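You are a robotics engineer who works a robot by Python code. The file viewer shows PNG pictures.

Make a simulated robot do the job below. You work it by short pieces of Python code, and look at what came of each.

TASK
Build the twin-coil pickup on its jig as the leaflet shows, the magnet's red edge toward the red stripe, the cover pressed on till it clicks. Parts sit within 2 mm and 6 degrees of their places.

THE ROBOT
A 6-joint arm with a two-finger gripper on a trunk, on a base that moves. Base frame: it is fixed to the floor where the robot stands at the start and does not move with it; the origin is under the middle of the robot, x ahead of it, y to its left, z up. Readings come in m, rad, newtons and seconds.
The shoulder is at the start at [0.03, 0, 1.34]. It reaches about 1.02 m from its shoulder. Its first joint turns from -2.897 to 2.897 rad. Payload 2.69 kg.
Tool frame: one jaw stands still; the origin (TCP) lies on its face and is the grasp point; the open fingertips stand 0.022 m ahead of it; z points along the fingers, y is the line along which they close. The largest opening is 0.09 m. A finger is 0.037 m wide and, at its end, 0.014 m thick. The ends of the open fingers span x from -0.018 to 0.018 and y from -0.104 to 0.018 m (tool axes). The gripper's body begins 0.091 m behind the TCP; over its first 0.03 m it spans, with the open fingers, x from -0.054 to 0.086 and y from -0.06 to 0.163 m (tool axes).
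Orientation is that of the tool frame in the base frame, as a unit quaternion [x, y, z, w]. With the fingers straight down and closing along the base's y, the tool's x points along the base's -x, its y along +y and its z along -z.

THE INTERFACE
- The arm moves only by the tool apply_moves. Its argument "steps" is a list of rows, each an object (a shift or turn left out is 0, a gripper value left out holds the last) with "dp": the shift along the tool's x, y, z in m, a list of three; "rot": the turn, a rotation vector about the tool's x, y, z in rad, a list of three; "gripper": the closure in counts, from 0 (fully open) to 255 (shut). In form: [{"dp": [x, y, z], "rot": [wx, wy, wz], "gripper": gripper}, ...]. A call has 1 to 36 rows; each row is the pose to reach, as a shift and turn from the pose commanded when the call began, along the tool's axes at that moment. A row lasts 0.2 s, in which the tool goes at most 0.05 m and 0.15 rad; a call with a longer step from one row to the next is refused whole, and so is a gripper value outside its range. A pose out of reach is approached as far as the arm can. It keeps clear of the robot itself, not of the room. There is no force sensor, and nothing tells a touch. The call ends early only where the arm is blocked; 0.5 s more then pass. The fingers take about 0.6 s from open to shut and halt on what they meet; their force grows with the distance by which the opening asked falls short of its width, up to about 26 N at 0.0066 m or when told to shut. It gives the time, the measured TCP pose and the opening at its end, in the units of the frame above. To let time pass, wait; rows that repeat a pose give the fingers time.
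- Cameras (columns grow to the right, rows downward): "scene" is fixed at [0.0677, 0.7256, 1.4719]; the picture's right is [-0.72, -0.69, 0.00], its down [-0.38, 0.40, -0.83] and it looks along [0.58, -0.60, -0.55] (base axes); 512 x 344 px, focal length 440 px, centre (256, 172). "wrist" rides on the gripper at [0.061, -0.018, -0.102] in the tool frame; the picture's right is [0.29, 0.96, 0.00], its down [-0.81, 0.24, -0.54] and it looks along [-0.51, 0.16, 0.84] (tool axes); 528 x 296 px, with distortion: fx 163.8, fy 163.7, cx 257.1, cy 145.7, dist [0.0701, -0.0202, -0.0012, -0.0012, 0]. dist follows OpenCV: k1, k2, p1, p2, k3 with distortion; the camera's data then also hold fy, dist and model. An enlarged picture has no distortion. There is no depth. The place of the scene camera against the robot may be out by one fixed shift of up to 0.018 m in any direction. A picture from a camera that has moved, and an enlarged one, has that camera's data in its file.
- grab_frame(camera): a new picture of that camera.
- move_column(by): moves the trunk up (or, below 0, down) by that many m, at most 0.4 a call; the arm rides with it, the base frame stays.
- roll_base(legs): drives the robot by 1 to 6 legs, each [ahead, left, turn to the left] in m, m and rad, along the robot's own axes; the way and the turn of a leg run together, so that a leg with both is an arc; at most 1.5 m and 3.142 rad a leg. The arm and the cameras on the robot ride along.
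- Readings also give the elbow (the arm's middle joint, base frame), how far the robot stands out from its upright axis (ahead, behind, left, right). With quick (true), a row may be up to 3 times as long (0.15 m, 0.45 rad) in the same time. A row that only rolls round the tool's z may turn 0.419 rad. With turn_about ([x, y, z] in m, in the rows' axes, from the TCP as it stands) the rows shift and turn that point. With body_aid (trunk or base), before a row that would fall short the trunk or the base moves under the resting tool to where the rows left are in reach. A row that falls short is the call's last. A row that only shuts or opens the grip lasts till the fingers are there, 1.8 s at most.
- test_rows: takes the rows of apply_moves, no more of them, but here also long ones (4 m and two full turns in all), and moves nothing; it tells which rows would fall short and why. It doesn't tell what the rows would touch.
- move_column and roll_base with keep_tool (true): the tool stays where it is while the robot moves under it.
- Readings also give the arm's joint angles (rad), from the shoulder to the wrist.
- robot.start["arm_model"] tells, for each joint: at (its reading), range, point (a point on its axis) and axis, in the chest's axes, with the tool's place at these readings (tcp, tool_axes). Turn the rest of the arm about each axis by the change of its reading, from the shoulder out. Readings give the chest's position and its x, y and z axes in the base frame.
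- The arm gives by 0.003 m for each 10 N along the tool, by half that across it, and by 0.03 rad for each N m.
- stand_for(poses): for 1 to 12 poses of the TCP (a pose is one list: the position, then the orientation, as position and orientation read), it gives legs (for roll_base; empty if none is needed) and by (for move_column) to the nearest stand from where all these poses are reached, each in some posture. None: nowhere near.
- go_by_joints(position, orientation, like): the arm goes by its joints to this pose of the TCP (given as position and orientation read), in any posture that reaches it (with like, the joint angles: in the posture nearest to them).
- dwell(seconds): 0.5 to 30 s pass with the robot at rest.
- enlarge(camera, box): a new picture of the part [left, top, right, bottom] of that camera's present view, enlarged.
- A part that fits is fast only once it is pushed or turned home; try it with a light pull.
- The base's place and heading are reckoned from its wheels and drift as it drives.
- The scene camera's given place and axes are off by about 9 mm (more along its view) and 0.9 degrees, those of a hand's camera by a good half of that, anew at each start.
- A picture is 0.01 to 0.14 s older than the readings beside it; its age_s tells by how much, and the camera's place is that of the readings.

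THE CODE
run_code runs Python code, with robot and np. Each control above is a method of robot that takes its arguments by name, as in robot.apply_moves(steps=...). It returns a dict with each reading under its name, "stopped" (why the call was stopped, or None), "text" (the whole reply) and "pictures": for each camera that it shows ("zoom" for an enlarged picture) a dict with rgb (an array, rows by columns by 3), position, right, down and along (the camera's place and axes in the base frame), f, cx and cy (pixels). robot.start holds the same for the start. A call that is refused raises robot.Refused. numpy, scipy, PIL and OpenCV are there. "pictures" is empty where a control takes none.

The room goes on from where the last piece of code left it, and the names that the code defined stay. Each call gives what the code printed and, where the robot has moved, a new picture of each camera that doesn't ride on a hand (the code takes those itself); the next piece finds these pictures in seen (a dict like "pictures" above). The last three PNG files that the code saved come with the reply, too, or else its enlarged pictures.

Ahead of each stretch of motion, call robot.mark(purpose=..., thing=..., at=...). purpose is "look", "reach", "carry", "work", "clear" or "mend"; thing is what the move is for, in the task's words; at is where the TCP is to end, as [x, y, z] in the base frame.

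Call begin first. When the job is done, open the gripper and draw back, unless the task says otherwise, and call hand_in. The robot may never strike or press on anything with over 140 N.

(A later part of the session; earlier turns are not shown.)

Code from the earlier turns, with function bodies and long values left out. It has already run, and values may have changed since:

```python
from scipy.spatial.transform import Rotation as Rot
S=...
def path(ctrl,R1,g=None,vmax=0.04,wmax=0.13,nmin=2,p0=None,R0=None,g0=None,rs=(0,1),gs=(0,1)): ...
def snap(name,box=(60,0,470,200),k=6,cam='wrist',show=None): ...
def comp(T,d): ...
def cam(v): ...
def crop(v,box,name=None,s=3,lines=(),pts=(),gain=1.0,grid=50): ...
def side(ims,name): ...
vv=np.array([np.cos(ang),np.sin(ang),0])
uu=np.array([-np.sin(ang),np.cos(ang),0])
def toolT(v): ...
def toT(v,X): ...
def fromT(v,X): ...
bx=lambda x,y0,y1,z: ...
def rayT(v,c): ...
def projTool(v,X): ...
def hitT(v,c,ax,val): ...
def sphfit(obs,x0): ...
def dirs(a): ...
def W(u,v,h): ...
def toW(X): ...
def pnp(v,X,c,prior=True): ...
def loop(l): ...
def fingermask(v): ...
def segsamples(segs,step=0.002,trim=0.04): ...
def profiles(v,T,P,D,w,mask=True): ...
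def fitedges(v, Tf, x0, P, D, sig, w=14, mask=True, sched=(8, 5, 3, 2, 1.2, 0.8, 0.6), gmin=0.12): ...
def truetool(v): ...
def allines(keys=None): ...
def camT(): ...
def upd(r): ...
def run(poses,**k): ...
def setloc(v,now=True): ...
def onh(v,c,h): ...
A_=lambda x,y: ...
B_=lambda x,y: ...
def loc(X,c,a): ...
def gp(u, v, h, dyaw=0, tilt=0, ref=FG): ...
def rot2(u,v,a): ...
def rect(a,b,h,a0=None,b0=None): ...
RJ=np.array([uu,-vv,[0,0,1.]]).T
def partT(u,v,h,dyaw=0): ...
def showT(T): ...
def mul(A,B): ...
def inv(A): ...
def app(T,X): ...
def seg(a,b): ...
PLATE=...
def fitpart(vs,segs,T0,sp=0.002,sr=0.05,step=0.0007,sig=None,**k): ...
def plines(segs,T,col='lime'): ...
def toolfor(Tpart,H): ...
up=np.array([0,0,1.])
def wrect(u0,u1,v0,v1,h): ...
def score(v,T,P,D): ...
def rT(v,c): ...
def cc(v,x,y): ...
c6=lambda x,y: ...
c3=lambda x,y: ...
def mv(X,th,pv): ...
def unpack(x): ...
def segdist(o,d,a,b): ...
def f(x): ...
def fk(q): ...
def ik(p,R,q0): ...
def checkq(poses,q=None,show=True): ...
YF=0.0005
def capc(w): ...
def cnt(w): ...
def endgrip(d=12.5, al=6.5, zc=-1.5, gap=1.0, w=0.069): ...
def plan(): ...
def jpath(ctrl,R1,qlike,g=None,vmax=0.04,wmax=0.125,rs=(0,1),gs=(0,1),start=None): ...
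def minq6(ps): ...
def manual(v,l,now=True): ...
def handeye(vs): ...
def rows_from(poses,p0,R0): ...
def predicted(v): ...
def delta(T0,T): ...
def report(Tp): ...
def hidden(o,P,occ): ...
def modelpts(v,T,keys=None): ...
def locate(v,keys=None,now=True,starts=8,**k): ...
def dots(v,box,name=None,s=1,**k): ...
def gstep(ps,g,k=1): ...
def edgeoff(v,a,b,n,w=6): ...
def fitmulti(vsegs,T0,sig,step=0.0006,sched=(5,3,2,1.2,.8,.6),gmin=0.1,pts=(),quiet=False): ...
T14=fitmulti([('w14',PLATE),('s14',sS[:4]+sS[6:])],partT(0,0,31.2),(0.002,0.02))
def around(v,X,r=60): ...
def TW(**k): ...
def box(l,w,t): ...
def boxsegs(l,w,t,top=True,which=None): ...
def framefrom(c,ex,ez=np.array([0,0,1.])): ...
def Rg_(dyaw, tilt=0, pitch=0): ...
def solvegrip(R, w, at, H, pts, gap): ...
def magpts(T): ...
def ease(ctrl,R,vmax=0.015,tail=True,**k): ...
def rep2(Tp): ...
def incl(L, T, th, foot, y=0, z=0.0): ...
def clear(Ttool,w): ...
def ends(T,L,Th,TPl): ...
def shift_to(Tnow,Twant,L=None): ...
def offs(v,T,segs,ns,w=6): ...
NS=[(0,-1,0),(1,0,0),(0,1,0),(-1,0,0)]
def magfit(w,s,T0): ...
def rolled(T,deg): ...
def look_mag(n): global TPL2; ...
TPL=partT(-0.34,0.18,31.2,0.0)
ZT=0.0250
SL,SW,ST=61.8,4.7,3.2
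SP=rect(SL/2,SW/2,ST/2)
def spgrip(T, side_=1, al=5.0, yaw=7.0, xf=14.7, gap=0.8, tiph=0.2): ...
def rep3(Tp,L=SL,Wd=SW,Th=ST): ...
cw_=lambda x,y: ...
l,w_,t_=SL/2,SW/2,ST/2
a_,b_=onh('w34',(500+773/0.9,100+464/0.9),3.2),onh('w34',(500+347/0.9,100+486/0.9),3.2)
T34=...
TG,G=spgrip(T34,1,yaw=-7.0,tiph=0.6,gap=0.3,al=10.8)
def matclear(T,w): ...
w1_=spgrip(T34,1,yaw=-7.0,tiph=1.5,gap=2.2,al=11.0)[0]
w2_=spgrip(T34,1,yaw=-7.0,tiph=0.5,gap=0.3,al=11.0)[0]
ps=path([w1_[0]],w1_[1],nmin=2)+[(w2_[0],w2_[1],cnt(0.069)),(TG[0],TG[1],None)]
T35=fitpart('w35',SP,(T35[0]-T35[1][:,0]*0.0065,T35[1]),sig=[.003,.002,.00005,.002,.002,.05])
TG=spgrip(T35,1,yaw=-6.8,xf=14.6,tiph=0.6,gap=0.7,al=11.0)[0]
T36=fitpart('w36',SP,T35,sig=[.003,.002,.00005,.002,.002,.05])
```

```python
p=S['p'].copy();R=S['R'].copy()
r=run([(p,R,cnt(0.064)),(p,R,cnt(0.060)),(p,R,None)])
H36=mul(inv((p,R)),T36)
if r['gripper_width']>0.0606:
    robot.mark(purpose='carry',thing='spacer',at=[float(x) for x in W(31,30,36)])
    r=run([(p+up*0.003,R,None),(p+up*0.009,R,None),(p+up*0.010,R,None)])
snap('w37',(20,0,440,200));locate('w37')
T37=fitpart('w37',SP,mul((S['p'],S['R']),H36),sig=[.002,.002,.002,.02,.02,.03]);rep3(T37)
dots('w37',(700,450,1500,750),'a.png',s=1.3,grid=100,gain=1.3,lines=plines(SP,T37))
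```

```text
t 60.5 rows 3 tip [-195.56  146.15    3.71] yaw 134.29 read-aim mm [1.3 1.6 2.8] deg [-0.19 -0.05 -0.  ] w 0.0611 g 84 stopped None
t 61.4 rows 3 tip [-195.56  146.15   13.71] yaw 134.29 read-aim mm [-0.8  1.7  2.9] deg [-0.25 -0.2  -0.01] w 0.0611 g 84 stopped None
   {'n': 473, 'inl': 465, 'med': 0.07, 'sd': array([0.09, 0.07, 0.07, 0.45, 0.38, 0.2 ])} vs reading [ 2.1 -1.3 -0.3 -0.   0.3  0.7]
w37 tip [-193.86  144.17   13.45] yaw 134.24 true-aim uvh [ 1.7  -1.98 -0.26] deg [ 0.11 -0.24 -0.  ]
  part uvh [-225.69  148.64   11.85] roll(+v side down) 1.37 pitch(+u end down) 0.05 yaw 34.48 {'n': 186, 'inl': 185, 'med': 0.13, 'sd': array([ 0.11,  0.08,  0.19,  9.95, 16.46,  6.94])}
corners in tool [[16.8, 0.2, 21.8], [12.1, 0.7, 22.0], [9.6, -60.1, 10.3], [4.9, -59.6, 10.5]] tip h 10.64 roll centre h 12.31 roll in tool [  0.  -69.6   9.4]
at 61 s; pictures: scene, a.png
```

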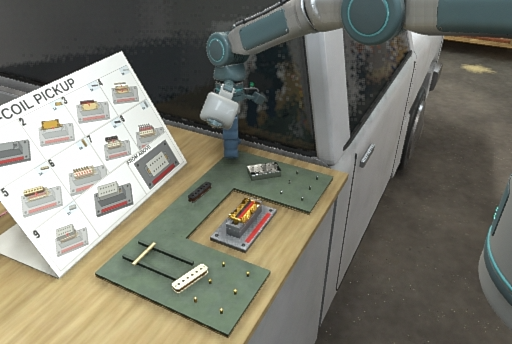

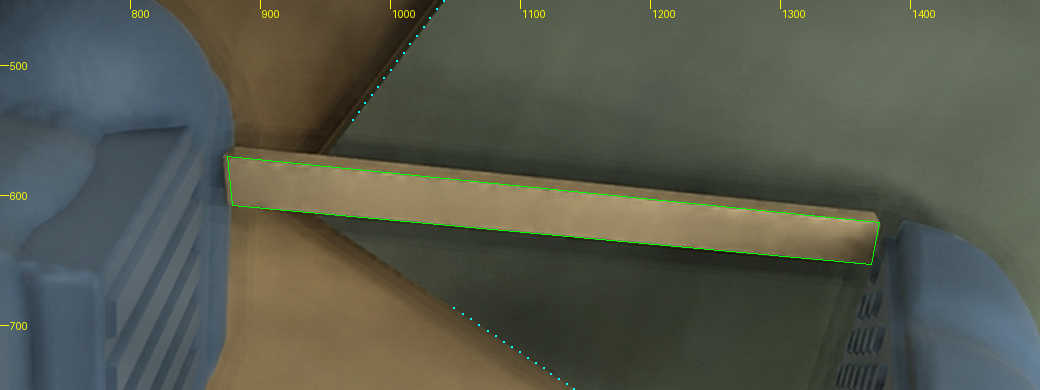

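```python
H37=mul(inv((S['p'],S['R'])),T37)
def spat(y,z,th=5.2,x=0.0):
    R=Rot.from_rotvec([0,np.radians(th),0]).as_matrix();return np.array([SL/2+x,y,z])*1e-3-R@np.array([SL/2,0,-ST/2])*1e-3,R
def clear2(Tt,w):
    H=mul(inv(TPL),Tt);xs=np.linspace(-1,1,41)
    tipl=app(H,np.c_[xs*0.0183,xs*0+YF,xs*0+ZT])*1e3;cl=app(H,capc(w)+np.c_[xs*0.0105,0*xs,0*xs])*1e3
    pins=np.array([[a*30.75,b*9.2,6.1] for a in(1,-1) for b in(1,-1)])
    k=abs(cl[:,1])<18.5
    print('tip edge ends',np.round(tipl[[0,-1]],1).tolist(),'roll to pin',np.round(np.linalg.norm(cl[:,None]-pins,axis=2).min()-10.35,1),'roll to rim',np.round((np.hypot(np.maximum(-34.5-cl[k,0],0),cl[k,2]-3)).min()-9,1))
TPL=partT(-0.34,-0.2,31.2,0.0)
clear2(toolfor(mul(TPL,spat(-14.55,2.8)),H37),0.061)
pF,RF=toolfor(mul(TPL,spat(-14.8,9.5)),H37)
ps=ease([S['p']+up*0.045+uu*0.02,pF+up*0.05,pF],RF,vmax=0.035)
r=run(ps);HELD=[(H37,np.array([-31,-3,-2]),np.array([31,3,2]))]
snap('w38',(40,0,440,200));locate('w38');snap('s38',(200,175,285,232),cam='scene')
T38=fitpart('w38',SP,mul((S['p'],S['R']),H37),sig=[.002,.002,.002,.02,.02,.03]);rep3(T38)
TPL2=fitpart('w38',PLATE,TPL,sched=(3,2,1.2,.8,.6),sig=[.002,.002,.00002,.001,.001,.02])
side([dots('w38',(600,200,1400,800),s=1.2,grid=100,gain=1.1,lines=plines(SP,T38)+plines(PLATE,TPL2,'yellow')),crop('s38',(130,90,390,330),s=2.6,gain=1.2,lines=plines(SP,T38))],'a.png')
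```

```text
tip edge ends [[27.8, -47.2, 4.0], [32.0, -10.9, 2.8]] roll to pin 0.1 roll to rim 0.9
t 65.3 rows 14 tip [28.74 28.9  44.23] yaw 100.10 read-aim mm [2.8 0.6 2.1] deg [-0.33 -0.03  0.32] w 0.0611 g 84 stopped None
   {'n': 1056, 'inl': 1053, 'med': 0.11, 'sd': array([0.03, 0.03, 0.01, 0.15, 0.13, 0.14])} vs reading [ 0.6 -1.2 -1.5  0.3 -1.2 -1. ]
w38 tip [28.07 29.54 43.86] yaw 100.33 true-aim uvh [-0.68  0.65 -0.37] deg [ 0.02 -0.27  0.23]
  part uvh [-0.75 15.37 44.71] roll(+v side down) 0.26 pitch(+u end down) 5.44 yaw 0.32 {'n': 182, 'inl': 179, 'med': 0.11, 'sd': array([ 0.12,  0.13,  0.3 , 10.35, 16.55,  7.13])}
corners in tool [[16.8, 0.2, 22.0], [12.2, 0.8, 22.2], [9.5, -60.0, 10.5], [4.9, -59.5, 10.7]] tip h 40.52 roll centre h 49.66 roll in tool [  0.  -69.6   9.4]
  part uvh [-0.01 -0.38 31.2 ] roll(+v side down) -0.00 pitch(+u end down) -0.00 yaw -0.03 {'n': 331, 'inl': 269, 'med': 0.29, 'sd': array([0.01, 0.01, 0.02, 0.94, 0.97, 0.56])}
at 65 s; pictures: scene, a.png
```

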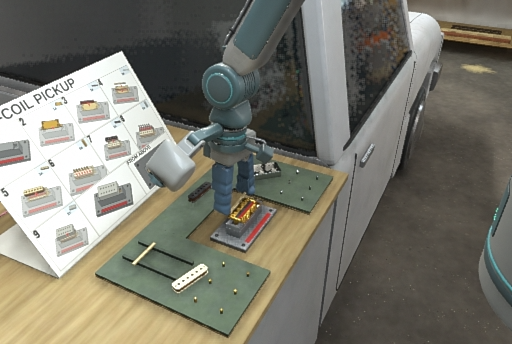

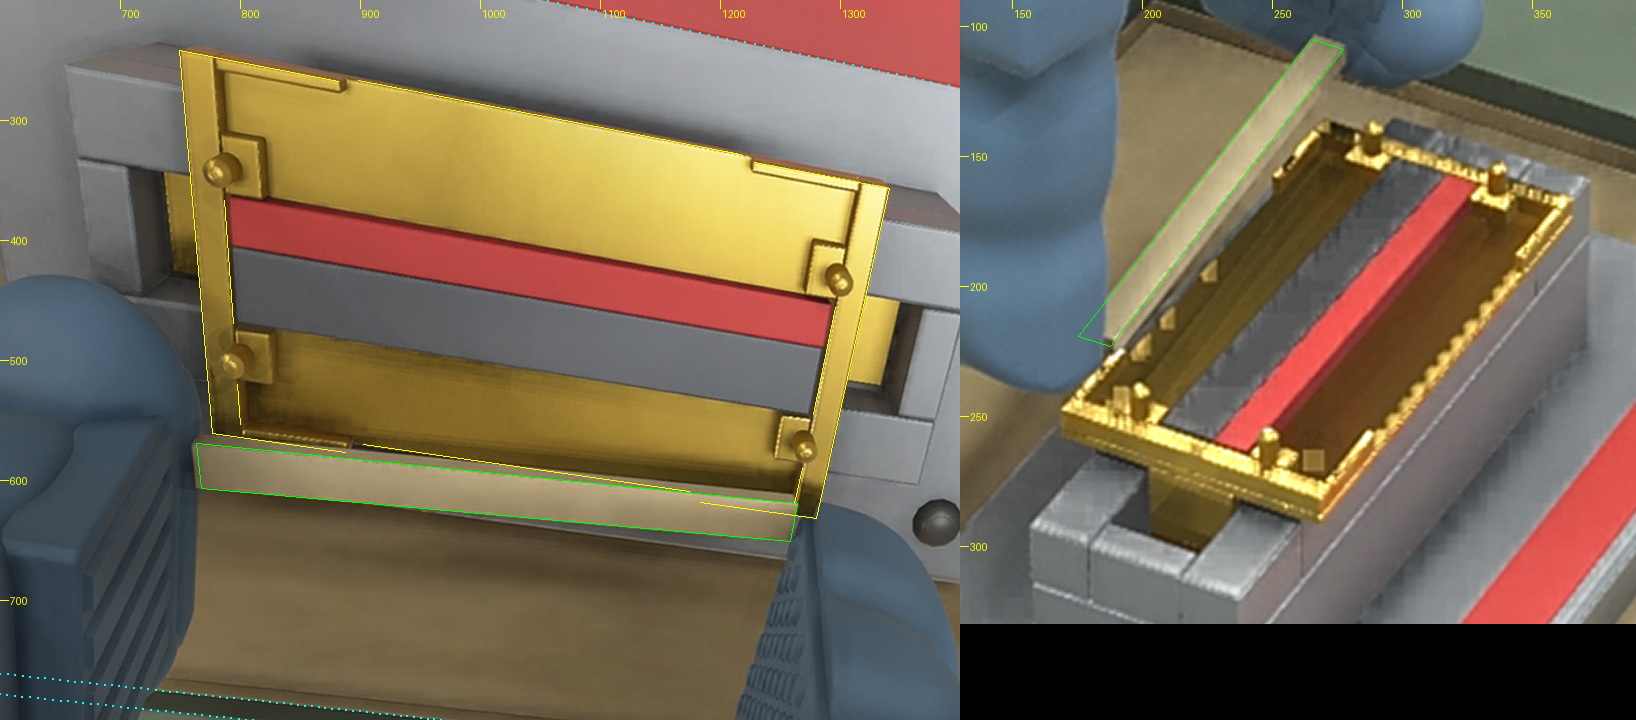

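```python
TPL=TPL2
sSP=[seg((-l,w_,t_),(l-3,w_,t_)),seg((-l,-w_,t_),(l-8,-w_,t_)),seg((-l,-w_,t_),(-l,w_,t_)),seg((-l,w_,-t_),(-l+20,w_,-t_))]
wSP=SP[:3]+[seg((-l,w_,-t_),(l,w_,-t_))]
T38=fitmulti([('w38',wSP),('s38',sSP)],T38,(0.002,0.03),sched=(3,2,1.2,.8,.6));rep3(T38)
def inplate(T): return np.round(app(mul(inv(TPL),T),np.array([[l,0,-t_],[-l,0,-t_]])*1e-3)*1e3,2).tolist()
print(inplate(T38))
for v in('w38','w14'):
    T=TPL if v=='w38' else T14
    print(v,'blk outer',offs(v,T,[seg((s*28.2,t*11.8,3),(s*31,t*11.8,3)) for s in(1,-1) for t in(1,-1)],[(0,t,0) for s in(1,-1) for t in(1,-1)],5),'rim inner',offs(v,T,[seg((s*21,t*17.3,3),(s*31,t*17.3,3)) for s in(1,-1) for t in(1,-1)],[(0,t,0) for s in(1,-1) for t in(1,-1)],4))
G_=[seg((-28,t*y,3),(-31.5,t*y,3)) for t in(1,-1) for y in(6.6,11.8)]+[seg((-20.3,t*y,3),(-31.5,t*y,3)) for t in(1,-1) for y in(17.3,18.5)]
side([crop('w38',(760,235,900,385),s=5,gain=1.0,lines=plines(G_,TPL),grid=None),crop('w38',(760,450,900,600),s=5,gain=1.3,lines=plines(G_,TPL),grid=None)],'a.png')
```

```text
part uvh [-0.81 15.25 45.39] roll(+v side down) -3.38 pitch(+u end down) 5.63 yaw 0.41 [('w38', 310, 247, 0.21), ('s38', 206, 203, 0.14)]
corners in tool [[17.0, 0.2, 21.5], [12.3, 0.8, 21.5], [9.8, -60.1, 9.8], [5.1, -59.5, 9.7]] tip h 40.52 roll centre h 49.66 roll in tool [  0.  -69.6   9.4]
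[[29.8, -15.59, 9.57], [-31.7, -15.88, 15.64]]
w38 blk outer [0.15, -0.18, 0.16, 0.13] rim inner [0.22, -0.15, 0.18, 0.07]
w14 blk outer [0.17, 0.21, 0.18, 0.15] rim inner [0.16, 0.0, 0.18, 0.04]
at 65 s; pictures: a.png
```

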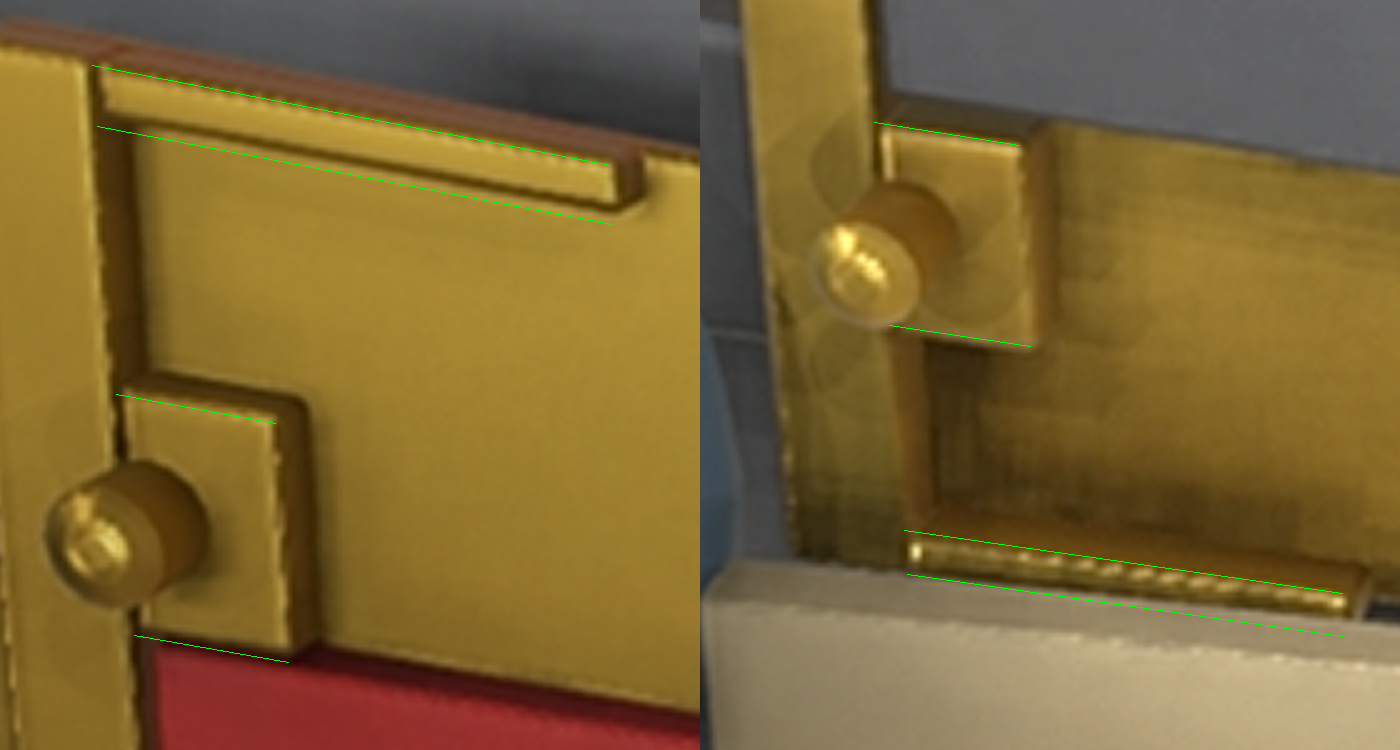

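```python
H38=mul(inv((S['p'],S['R'])),rolled(T38,1.7))
def look_sp(n,H,save=True):
    w='w%d'%n;snap(w,(40,0,440,200));locate(w,starts=4)
    T=fitpart(w,SP[:3],mul((S['p'],S['R']),H),sig=[.001,.001,.0001,.002,.002,.01],sched=(3,2,1.2,.8,.6))
    print('ends',inplate(T));clear2((S['p'],S['R']),S['w'])
    if save: dots(w,around(w,app(TPL,box(72,40,6)),30),'a.png',s=1.2,grid=None,gain=1.1,lines=plines(SP,T)+plines(PLATE,TPL,'yellow'))
    return T
p,R=toolfor(mul(TPL,spat(-14.85,4.3,5.4,-0.1)),H38)
r=run([(p+up*0.002,R,None),(p,R,None)])
T39=look_sp(39,H38)
```

```text
t 66.0 rows 2 tip [28.95 28.92 38.17] yaw 99.74 read-aim mm [0.5 1.  1.6] deg [ 0.17 -0.23  0.02] w 0.0611 g 84 stopped None
   {'n': 1060, 'inl': 923, 'med': 0.16, 'sd': array([0.03, 0.04, 0.02, 0.2 , 0.15, 0.2 ])} vs reading [ 1.4 -0.9 -1.2  1.9  1.   0.6]
w39 tip [28.98 28.33 39.45] yaw 99.65 true-aim uvh [ 0.03 -0.59  1.28] deg [-0.1   0.15 -0.1 ]
  part uvh [ 0.17 13.74 41.12] roll(+v side down) -0.03 pitch(+u end down) 5.24 yaw -0.14 {'n': 177, 'inl': 173, 'med': 0.36, 'sd': array([0.14, 0.04, 0.1 , 1.98, 1.99, 1.13])}
ends [[30.81, -14.19, 5.5], [-30.73, -14.06, 11.15]]
tip edge ends [[27.6, -47.0, 5.4], [32.0, -10.6, 5.3]] roll to pin 1.5 roll to rim 3.0
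at 66 s; pictures: scene, a.png
```

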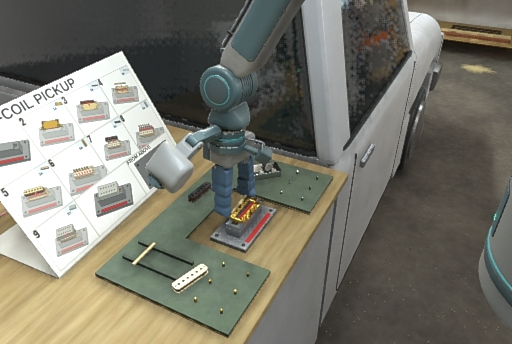

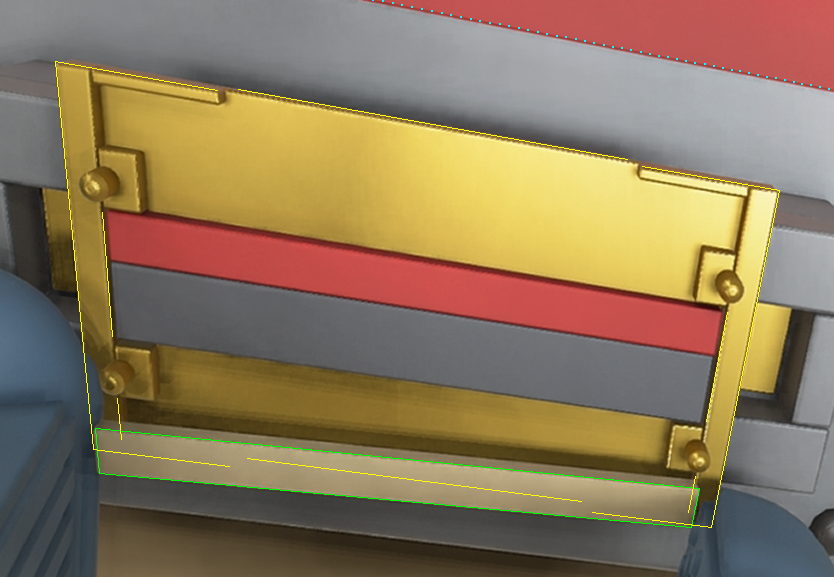

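```python
p=S['p']+vv*0.0005
r=run([(p,S['R'],None),(p-up*0.0012,S['R'],None)])
T40=look_sp(40,H38)
```

```text
t 66.8 rows 2 tip [28.98 28.83 38.25] yaw 99.65 read-aim mm [1.7 0.5 2. ] deg [-0.   -0.18  0.11] w 0.0611 g 84 stopped None
   {'n': 1055, 'inl': 996, 'med': 0.1, 'sd': array([0.03, 0.03, 0.01, 0.18, 0.13, 0.18])} vs reading [ 2.2 -0.9 -1.   0.3 -0.3  0.4]
w40 tip [29.01 29.17 38.18] yaw 99.68 true-aim uvh [ 0.03  0.34 -0.07] deg [-0.1  -0.08  0.01]
  part uvh [ 0.13 14.57 39.87] roll(+v side down) -0.13 pitch(+u end down) 5.32 yaw -0.12 {'n': 180, 'inl': 177, 'med': 0.37, 'sd': array([0.08, 0.04, 0.1 , 1.98, 1.99, 1.13])}
ends [[30.77, -15.02, 4.21], [-30.77, -14.91, 9.94]]
tip edge ends [[27.7, -47.8, 4.1], [32.0, -11.5, 3.9]] roll to pin 0.8 roll to rim 1.9
at 67 s; pictures: scene, a.png
```

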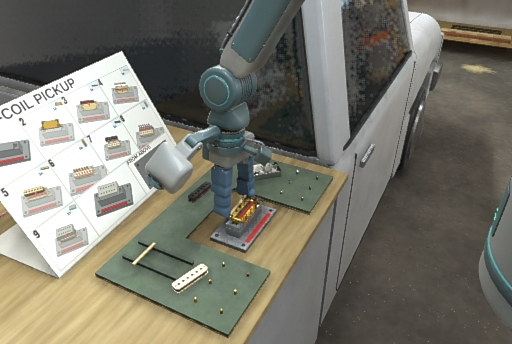

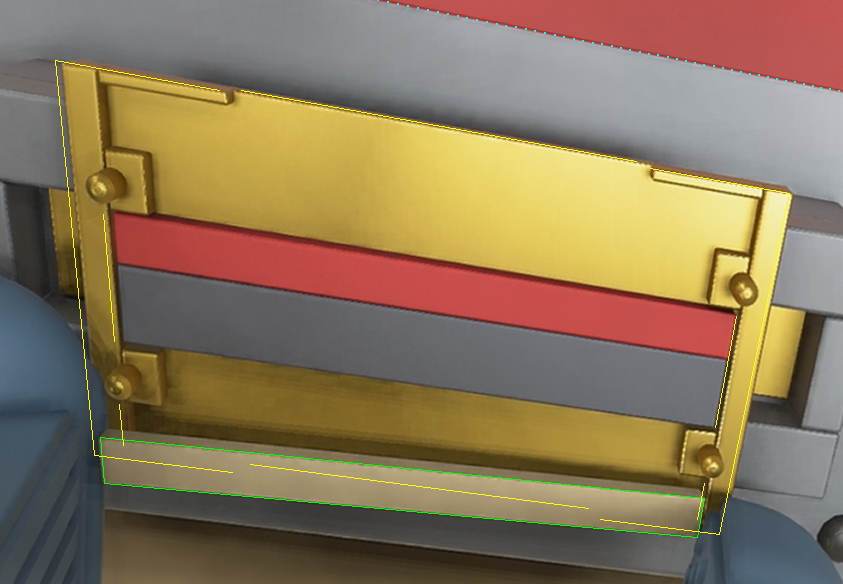

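```python
PL3=[PLATE[i] for i in(0,1,2,3,4,5,6,8,10)]
def refit_plate(w,segs=None):
    global TPL
    TPL=fitpart(w,segs or PL3,TPL,sched=(6,4,2,1.2,.8,.6),sig=[.002,.002,.00002,.001,.001,.02]);TPL=partT(*toW(TPL[0])[:2],31.2,np.degrees(Rot.from_matrix(RJ.T@TPL[1]).as_rotvec())[2])
refit_plate('w40');print(inplate(T40))
def look_sp(n,H,save=True):
    w='w%d'%n;snap(w,(40,0,440,200));locate(w,starts=4);refit_plate(w)
    T=fitpart(w,SP[:3],mul((S['p'],S['R']),H),sig=[.001,.001,.0001,.002,.002,.01],sched=(3,2,1.2,.8,.6))
    print('ends',inplate(T));clear2((S['p'],S['R']),S['w'])
    if save: dots(w,around(w,app(TPL,box(72,40,6)),30),'a.png',s=1.0,grid=None,gain=1.1,lines=plines(SP,T)+plines(PLATE,TPL,'yellow'))
    return T
H40=mul(inv((S['p'],S['R'])),T40)
p,R=toolfor(mul(TPL,spat(-14.8,3.7,7.0,0.0)),H40)
r=run([(p,R,None)])
T41=look_sp(41,H40)
```

```text
part uvh [ 0.52 -0.28 31.2 ] roll(+v side down) -0.01 pitch(+u end down) -0.00 yaw 0.10 {'n': 219, 'inl': 205, 'med': 0.24, 'sd': array([0.02, 0.01, 0.02, 0.98, 0.99, 0.6 ])}
[[30.21, -14.98, 4.21], [-31.33, -14.74, 9.94]]
t 67.4 rows 1 tip [29.83 29.   37.69] yaw 99.89 read-aim mm [0.4 0.4 2.6] deg [-0.02  0.14 -0.12] w 0.0611 g 84 stopped None
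   {'n': 1040, 'inl': 986, 'med': 0.11, 'sd': array([0.03, 0.03, 0.01, 0.18, 0.14, 0.18])} vs reading [-0.9 -1.6 -1.   3.1  4.3  4.9]
w41 tip [29.57 29.35 37.28] yaw 99.65 true-aim uvh [-0.26  0.36 -0.41] deg [ 0.41  0.36 -0.21]
  part uvh [ 0.53 -0.3  31.2 ] roll(+v side down) -0.01 pitch(+u end down) 0.00 yaw 0.10 {'n': 221, 'inl': 206, 'med': 0.24, 'sd': array([0.01, 0.01, 0.02, 0.98, 0.98, 0.59])}
  part uvh [ 0.75 14.67 39.7 ] roll(+v side down) 0.50 pitch(+u end down) 6.64 yaw 0.13 {'n': 178, 'inl': 176, 'med': 0.39, 'sd': array([0.16, 0.04, 0.1 , 1.98, 1.99, 1.14])}
ends [[30.7, -14.91, 3.34], [-30.69, -14.98, 10.49]]
tip edge ends [[27.5, -48.0, 3.1], [31.9, -11.6, 3.2]] roll to pin 1.2 roll to rim 2.6
at 67 s; pictures: scene, a.png
```

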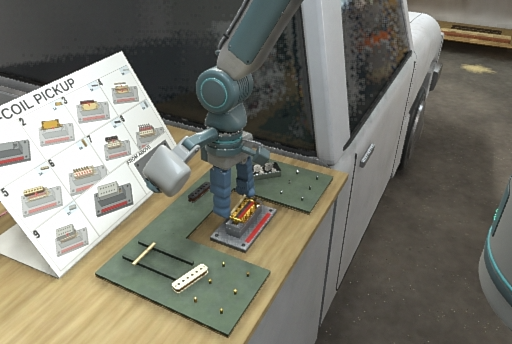

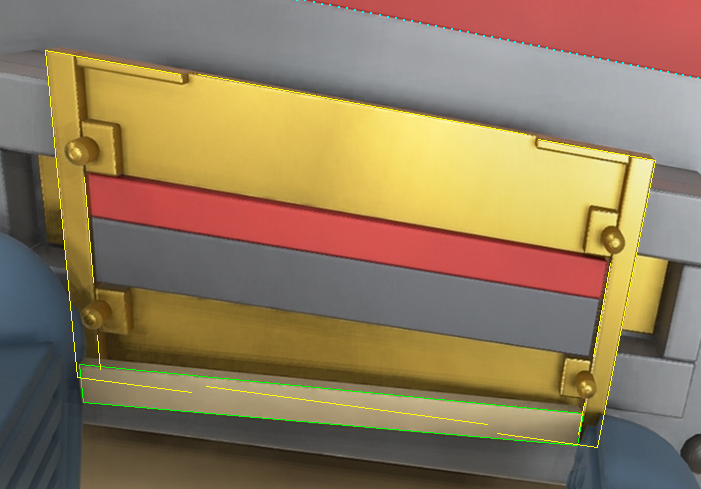

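```python
r=run([(S['p']-vv*0.0003+uu*0.0001,S['R'],None)])
T42=look_sp(42,H40)
```

```text
t 67.6 rows 1 tip [29.67 29.05 37.28] yaw 99.65 read-aim mm [0.1 0.6 3. ] deg [-0.25 -0.35  0.09] w 0.0611 g 84 stopped None
   {'n': 1030, 'inl': 902, 'med': 0.14, 'sd': array([0.03, 0.04, 0.02, 0.19, 0.14, 0.2 ])} vs reading [ 0.1 -1.3 -0.7  1.6 -0.9  0.4]
w42 tip [29.94 29.69 37.29] yaw 99.72 true-aim uvh [0.27 0.64 0.  ] deg [-0.2  -0.34  0.05]
  part uvh [ 0.45 -0.25 31.2 ] roll(+v side down) 0.00 pitch(+u end down) -0.01 yaw -0.32 {'n': 222, 'inl': 179, 'med': 0.38, 'sd': array([0.01, 0.02, 0.02, 0.98, 0.98, 0.81])}
  part uvh [ 1.08 14.99 39.83] roll(+v side down) 0.30 pitch(+u end down) 6.98 yaw 0.23 {'n': 178, 'inl': 172, 'med': 0.39, 'sd': array([0.1 , 0.04, 0.1 , 1.98, 1.99, 1.14])}
ends [[31.19, -14.93, 3.29], [-30.15, -15.54, 10.8]]
tip edge ends [[28.3, -48.1, 3.2], [32.4, -11.7, 3.1]] roll to pin 1.1 roll to rim 2.7
at 68 s; pictures: scene, a.png
```

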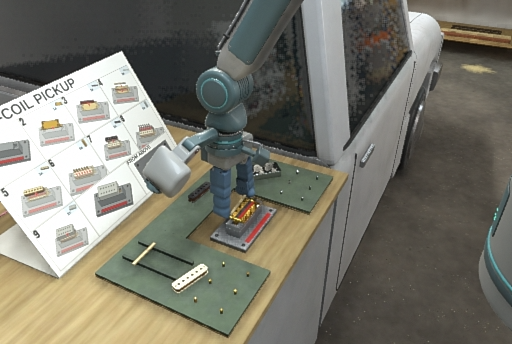

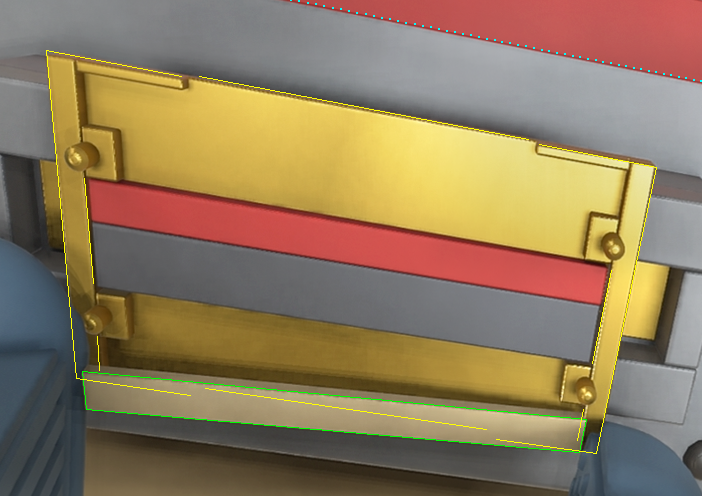

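```python
T43=look_sp(43,H40)
```

```text
{'n': 1029, 'inl': 901, 'med': 0.15, 'sd': array([0.03, 0.04, 0.02, 0.19, 0.15, 0.21])} vs reading [ 0.2 -1.4 -0.8  1.6 -0.9  0.3]
w43 tip [29.95 29.66 37.29] yaw 99.72 true-aim uvh [ 0.01 -0.03  0.01] deg [-0. -0.  0.]
  part uvh [ 0.44 -0.31 31.2 ] roll(+v side down) 0.00 pitch(+u end down) -0.01 yaw -0.41 {'n': 220, 'inl': 185, 'med': 0.46, 'sd': array([0.02, 0.02, 0.02, 0.98, 0.98, 0.74])}
  part uvh [ 1.09 14.96 39.84] roll(+v side down) 0.30 pitch(+u end down) 6.99 yaw 0.24 {'n': 178, 'inl': 172, 'med': 0.39, 'sd': array([0.1 , 0.04, 0.1 , 1.98, 1.99, 1.14])}
ends [[31.23, -14.9, 3.29], [-30.1, -15.62, 10.81]]
tip edge ends [[28.4, -48.0, 3.2], [32.5, -11.7, 3.1]] roll to pin 1.1 roll to rim 2.7
at 68 s; pictures: a.png
```

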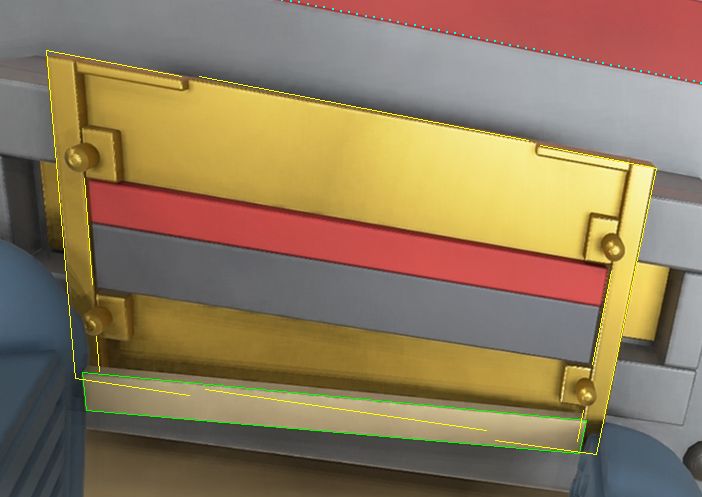

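```python
def resid(v):
    P,D=modelpts(v,cam(v));ok,q,n,o,g=profiles(v,cam(v),P,D,5);off=o[g.argmax(1)];w=toW(P[ok]);bad=abs(off)>1
    out={}
    for a,b,c in zip(w,off,bad):
        k=(int(round(a[0]/50)*50),int(round(a[1]/50)*50),int(round(a[2])));out.setdefault(k,[]).append(b)
    return {k:round(float(np.median(x)),1) for k,x in out.items() if abs(np.median(x))>0.7}
print(resid('w43'));print(resid('w41'))
locate('w43',starts=20);print(resid('w43'))
```

```text
{(-200, 150, 0): -3.8, (-50, -50, 0): -0.8}
{(0, 100, 0): -0.8, (-150, 150, 0): 1.2, (-200, 150, 0): -1.2}
   {'n': 1029, 'inl': 901, 'med': 0.15, 'sd': array([0.03, 0.04, 0.02, 0.19, 0.15, 0.21])} vs reading [ 0.2 -1.4 -0.7  1.6 -0.9  0.3]
w43 tip [29.95 29.67 37.29] yaw 99.72 true-aim uvh [ 0.01 -0.02  0.  ] deg [-0. -0.  0.]
{(-200, 150, 0): -3.8, (-50, -50, 0): -0.8}
at 68 s; pictures: none, as the robot has not moved
```

```python
PL4=PL3+[seg((s*28,t*6.8,3),(s*28,t*11.7,3)) for s in(1,-1) for t in(1,-1)]+[seg((s*28.2,-11.9,3),(s*29.6,-11.9,3)) for s in(1,-1)]
for w,T in(('w41',T41),('w43',T43)):
    Tp=fitpart(w,PL4,TPL,sched=(6,4,2,1.2,.8,.6),sig=[.002,.002,.001,.006,.006,.02]);print(np.round(app(mul(inv(Tp),T),np.array([[l,0,-t_],[-l,0,-t_]])*1e-3)*1e3,2).tolist())
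def endcrops(w,Tp,T):
    G_=[seg((s*28,-y,3),(s*31.5,-y,3)) for s in(1,-1) for y in(6.6,11.9)]+[seg((s*31.5,-6,3),(s*31.5,-17.5,3)) for s in(1,-1)]
    return [crop(w,around(w,app(Tp,np.array([[s*36,-4,3],[s*24,-22,12]])*1e-3),15),s=3,gain=1.4,grid=None,lines=plines(G_,Tp,'yellow')+plines(SP,T)) for s in(-1,1)]
side(endcrops('w43',Tp,T43),'a.png')
```

```text
part uvh [ 0.52 -0.29 31.23] roll(+v side down) -0.25 pitch(+u end down) -0.06 yaw 0.11 {'n': 253, 'inl': 235, 'med': 0.25, 'sd': array([0.02, 0.02, 0.07, 3.61, 4.54, 0.74])}
[[30.71, -14.93, 3.22], [-30.67, -15.01, 10.42]]
  part uvh [ 0.42 -0.31 31.14] roll(+v side down) 0.16 pitch(+u end down) -0.13 yaw -0.38 {'n': 252, 'inl': 207, 'med': 0.43, 'sd': array([0.03, 0.02, 0.08, 3.85, 5.22, 0.88])}
[[31.26, -14.9, 3.33], [-30.06, -15.57, 10.98]]
at 68 s; pictures: a.png
```

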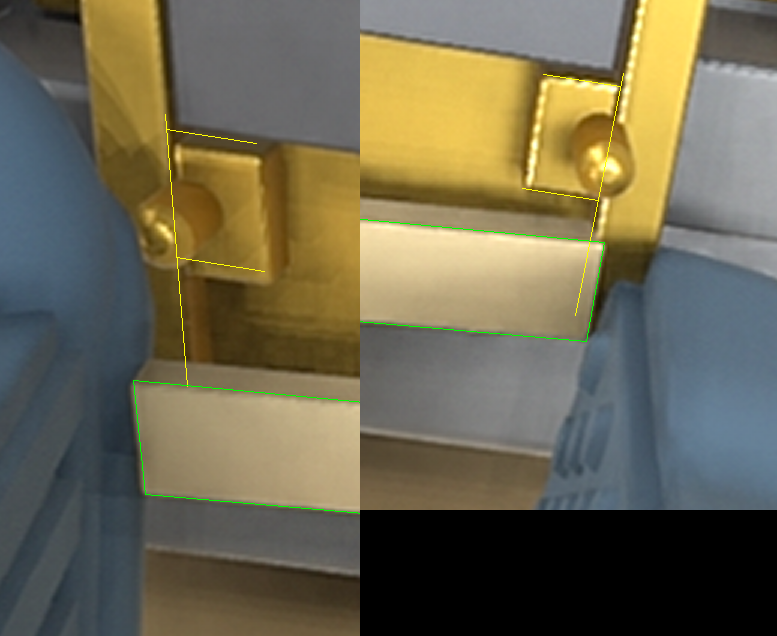

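```python
_fit1=fitpart
def fitbest(v,segs,T0,sig,n=10,spread=0.0005,quiet=False):
    P,D=segsamples(segs,0.0006);C=cam(v);rng=np.random.default_rng(1);best=None;sig=np.array(sig)
    for i in range(n):
        d0=np.zeros(6)
        if i: d0[:2]=rng.normal(0,spread,2);d0[5]=rng.normal(0,spread*8)
        Ts=comp(T0,d0);x,info=fitedges(v,lambda d:mul(inv(comp(Ts,d)),C),np.zeros(6),P,D,sig,sched=(2,1.2,.8,.6))
        T=comp(Ts,x);sc_=score(v,mul(inv(T),C),P,D)
        if best is None or sc_>best[0]: best=(sc_,T,info)
    if not quiet: print('  part',showT(best[1]),round(best[0],1),best[2]['n'],best[2]['inl'],best[2]['med'])
    return best[1]
Tp=fitbest('w43',PL4,partT(0.52,-0.29,31.2,0.1),[.002,.002,.0003,.002,.002,.02],n=16)
print(np.round(app(mul(inv(Tp),T43),np.array([[l,0,-t_],[-l,0,-t_]])*1e-3)*1e3,2).tolist())
side(endcrops('w43',Tp,T43),'a.png')
```

```text
part uvh [ 0.48 -0.32 31.16] roll(+v side down) 0.01 pitch(+u end down) -0.03 yaw 0.10 143.8 294 238 0.27
[[31.06, -15.19, 3.33], [-30.28, -15.36, 10.87]]
at 68 s; pictures: a.png
```

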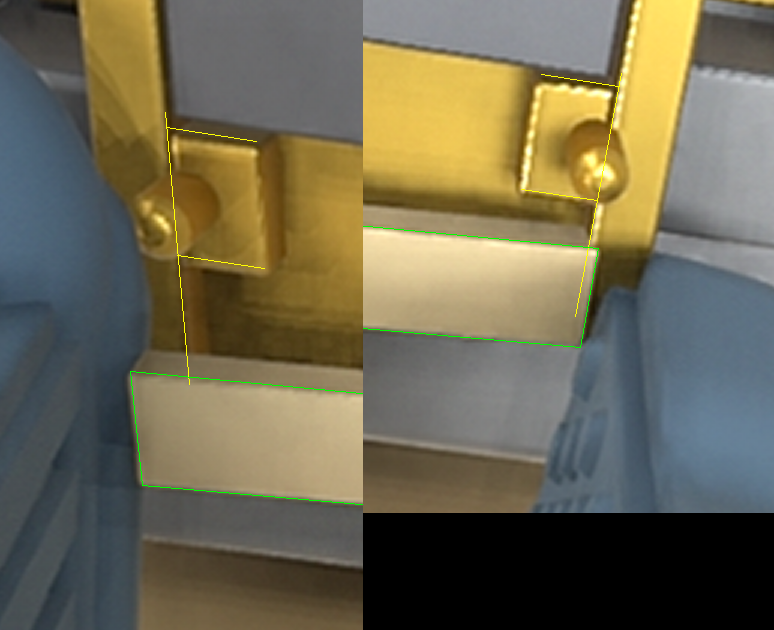

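```python
r=robot.dwell(seconds=0.5);upd(r);print(r['time'],r['gripper_width'])
def look_sp(n,H,save=True):
    global TPL
    w='w%d'%n;snap(w,(40,0,440,200));locate(w,starts=6)
    Tp=fitbest(w,PL4,TPL,[.002,.002,.0003,.002,.002,.02]);TPL=partT(*toW(Tp[0])[:2],31.2,np.degrees(Rot.from_matrix(RJ.T@Tp[1]).as_rotvec())[2])
    T=fitpart(w,SP[:3],mul((S['p'],S['R']),H),sig=[.001,.001,.0001,.002,.002,.01],sched=(3,2,1.2,.8,.6))
    print('ends',inplate(T));clear2((S['p'],S['R']),S['w'])
    side(endcrops(w,Tp,T),'a.png');return T
TPL=partT(0.52,-0.29,31.2,0.1)
T44=look_sp(44,H40)
```

```text
68.1 0.0611
   {'n': 1030, 'inl': 900, 'med': 0.16, 'sd': array([0.03, 0.04, 0.02, 0.19, 0.15, 0.21])} vs reading [ 0.2 -1.4 -0.7  1.6 -0.8  0.5]
w44 tip [29.97 29.66 37.26] yaw 99.71 true-aim uvh [ 0.02 -0.01 -0.03] deg [ 0.01  0.02 -0.01]
  part uvh [ 0.48 -0.33 31.18] roll(+v side down) -0.03 pitch(+u end down) -0.03 yaw 0.06 144.6 294 231 0.26
  part uvh [ 1.12 14.96 39.8 ] roll(+v side down) 0.30 pitch(+u end down) 6.97 yaw 0.22 {'n': 178, 'inl': 172, 'med': 0.39, 'sd': array([0.1 , 0.04, 0.1 , 1.98, 1.99, 1.14])}
ends [[31.1, -15.19, 3.26], [-30.24, -15.38, 10.76]]
tip edge ends [[28.0, -48.3, 3.2], [32.3, -12.0, 3.1]] roll to pin 1.1 roll to rim 2.7
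at 68 s; pictures: scene, a.png
```

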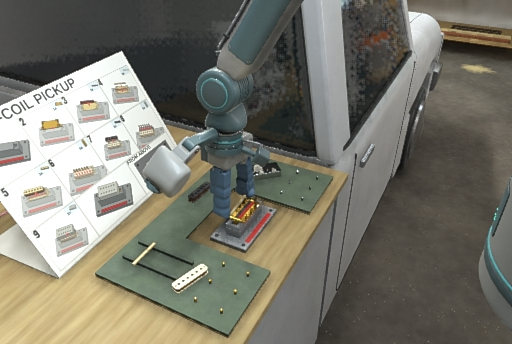

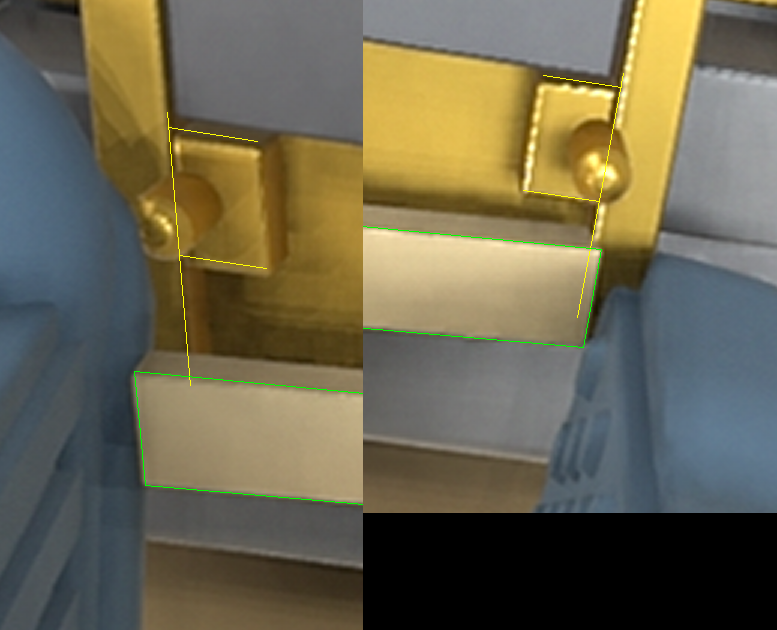

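```python
print(S.keys())
print(toW(S['p']),S['g'],S['w'])
from PIL import Image
Image.new('RGB',(8,8)).save('tiny.png')
```

```text
zoom (cam, box, name, s=2)
least_squares (fun, x0, jac='2-point', bounds=(-inf, inf), method='trf', ftol=1e-08, xtol=1e-08, gtol=1e-08, x_scale=None, loss='linear', f_scale=1.0, diff_step=None, tr_solver=None, tr_options=None, jac_sparsity=None, max_nfev=None, verbose=0, args=(), kwargs=None, callback=None, workers=None)
ray0 (p, U, V, s=2)
tri (rays)
hit (o, d, z)
mosaic (cam, box, k=6)
Ryaw (deg, tilt=None)
upd (r)
yawof (R)
rows_from (poses, p0, R0)
bez (P, t)
path (ctrl, R1, g=None, vmax=0.04, wmax=0.13, nmin=2, p0=None, R0=None, g0=None, rs=(0, 1), gs=(0, 1))
run (poses, **k)
snap (name, box=(60, 0, 470, 200), k=6, cam='wrist', show=None)
JP (u, v, z)
map_coordinates (input, coordinates, output=None, order=3, mode='constant', cval=0.0, prefilter=True)
gaussian_filter1d (input, sigma, axis=-1, order=0, output=None, mode='reflect', cval=0.0, truncate=4.0, *, radius=None)
samp (img, pts)
edgefit (img, a, b, w=3.5, t0=0.1, t1=0.9, n=30)
isect (l1, l2)
corner (img, c, n1, n2, L=70, w=3)
blob (img, c, r, n=32, rmin=0.35)
sheet (items, name, h=20, s=4, cols=10, gain=1.0)
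addc (v, n, c, a, b, **k)
poly (v, d, closed=True, **k)
given (m)
comp (T, d)
cam (v)
projT (T, m, X)
proj (v, X)
ray (v, c)
T3 (**k)
BA (sp=0.0003, sr=0.001, px=0.5, verbose=True)
crop (v, box, name=None, s=3, lines=(), pts=(), gain=1.0, grid=50)
side (ims, name)
toJ (X)
toolT (v)
toT (v, X)
fromT (v, X)
bx (x, y0, y1, z)
camT ()
rayT (v, c)
projTool (v, X)
hitT (v, c, ax, val)
sphfit (obs, x0)
f (x)
dirs (a)
W (u, v, h)
toW (X)
pnp (v, X, c, prior=True)
loop (l)
fingermask (v)
segsamples (segs, step=0.002, trim=0.04)
profiles (v, T, P, D, w, mask=True)
fitedges (v, Tf, x0, P, D, sig, w=14, mask=True, sched=(8, 5, 3, 2, 1.2, 0.8, 0.6), gmin=0.12)
locate (v, keys=None, now=True, starts=8, **k)
truetool (v)
allines (keys=None)
setloc (v, now=True)
onh (v, c, h)
A_ (x, y)
B_ (x, y)
loc (X, c, a)
gp (u, v, h, dyaw=0, tilt=0, ref=array([0.   , 0.   , 0.022]))
rot2 (u, v, a)
rect (a, b, h, a0=None, b0=None)
partT (u, v, h, dyaw=0)
showT (T)
mul (A, B)
inv (A)
app (T, X)
seg (a, b)
fitpart (vs, segs, T0, sp=0.002, sr=0.05, step=0.0007, sig=None, **k)
plines (segs, T, col='lime')
toolfor (Tpart, H)
wrect (u0, u1, v0, v1, h)
score (v, T, P, D)
rT (v, c)
cc (v, x, y)
c6 (x, y)
c3 (x, y)
mv (X, th, pv)
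unpack (x)
segdist (o, d, a, b)
fk (q)
ik (p, R, q0)
checkq (poses, q=None, show=True)
capc (w)
cnt (w)
endgrip (d=12.5, al=6.5, zc=-1.5, gap=1.0, w=0.069)
plan ()
jpath (ctrl, R1, qlike, g=None, vmax=0.04, wmax=0.125, rs=(0, 1), gs=(0, 1), start=None)
minq6 (ps)
manual (v, l, now=True)
handeye (vs)
predicted (v)
delta (T0, T)
report (Tp)
hidden (o, P, occ)
modelpts (v, T, keys=None)
dots (v, box, name=None, s=1, **k)
gstep (ps, g, k=1)
edgeoff (v, a, b, n, w=6)
fitmulti (vsegs, T0, sig, step=0.0006, sched=(5, 3, 2, 1.2, 0.8, 0.6), gmin=0.1, pts=(), quiet=False)
around (v, X, r=60)
TW (**k)
box (l, w, t)
boxsegs (l, w, t, top=True, which=None)
framefrom (c, ex, ez=array([0., 0., 1.]))
Rg_ (dyaw, tilt=0, pitch=0)
solvegrip (R, w, at, H, pts, gap)
magpts (T)
ease (ctrl, R, vmax=0.015, tail=True, **k)
rep2 (Tp)
incl (L, T, th, foot, y=0, z=0.0)
clear (Ttool, w)
ends (T, L, Th, TPl)
shift_to (Tnow, Twant, L=None)
offs (v, T, segs, ns, w=6)
magfit (w, s, T0)
rolled (T, deg)
look_mag (n)
spgrip (T, side_=1, al=5.0, yaw=7.0, xf=14.7, gap=0.8, tiph=0.2)
rep3 (Tp, L=61.8, Wd=4.7, Th=3.2)
cw_ (x, y)
matclear (T, w)
spat (y, z, th=5.2, x=0.0)
clear2 (Tt, w)
inplate (T)
refit_plate (w, segs=None)
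resid (v)
endcrops (w, Tp, T)
_fit1 (vs, segs, T0, sp=0.002, sr=0.05, step=0.0007, sig=None, **k)
fitbest (v, segs, T0, sig, n=10, spread=0.0005, quiet=False)
dict_keys(['p', 'R', 'g', 'w', 'r', 'tp', 'tR', 'mp', 'mR', 'off', 'lastw', 'lastT'])
[28.4468 29.4206 59.2071] 84 0.0611
at 68 s; pictures: tiny.png
```

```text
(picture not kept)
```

```python
T45=look_sp(45,H40)
w='w45'
a=[crop(w,around(w,app(TPL,np.array([[s*36,-4,3],[s*24,-22,12]])*1e-3),15),s=4,gain=1.4,grid=None) for s in(-1,1)]
side(a,'b.png')
crop(w,around(w,app(TPL,np.array([[40,25,0],[-40,-25,12],[-40,25,0],[40,-25,12]])*1e-3),25),'c.png',s=2,gain=1.3,grid=None)
```

```text
{'n': 1031, 'inl': 900, 'med': 0.15, 'sd': array([0.03, 0.04, 0.02, 0.19, 0.15, 0.2 ])} vs reading [ 0.1 -1.4 -0.7  1.6 -0.7  0.5]
w45 tip [29.96 29.69 37.26] yaw 99.70 true-aim uvh [-0.01  0.02 -0.01] deg [ 0.  0. -0.]
  part uvh [ 0.47 -0.31 31.18] roll(+v side down) -0.03 pitch(+u end down) -0.03 yaw 0.06 144.1 294 229 0.26
  part uvh [ 1.11 14.98 39.79] roll(+v side down) 0.31 pitch(+u end down) 6.96 yaw 0.22 {'n': 178, 'inl': 172, 'med': 0.39, 'sd': array([0.1 , 0.04, 0.1 , 1.98, 1.99, 1.14])}
ends [[31.1, -15.19, 3.26], [-30.24, -15.38, 10.75]]
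tip edge ends [[28.0, -48.3, 3.1], [32.3, -12.0, 3.0]] roll to pin 1.1 roll to rim 2.7
at 68 s; pictures: a.png, b.png, c.png
```

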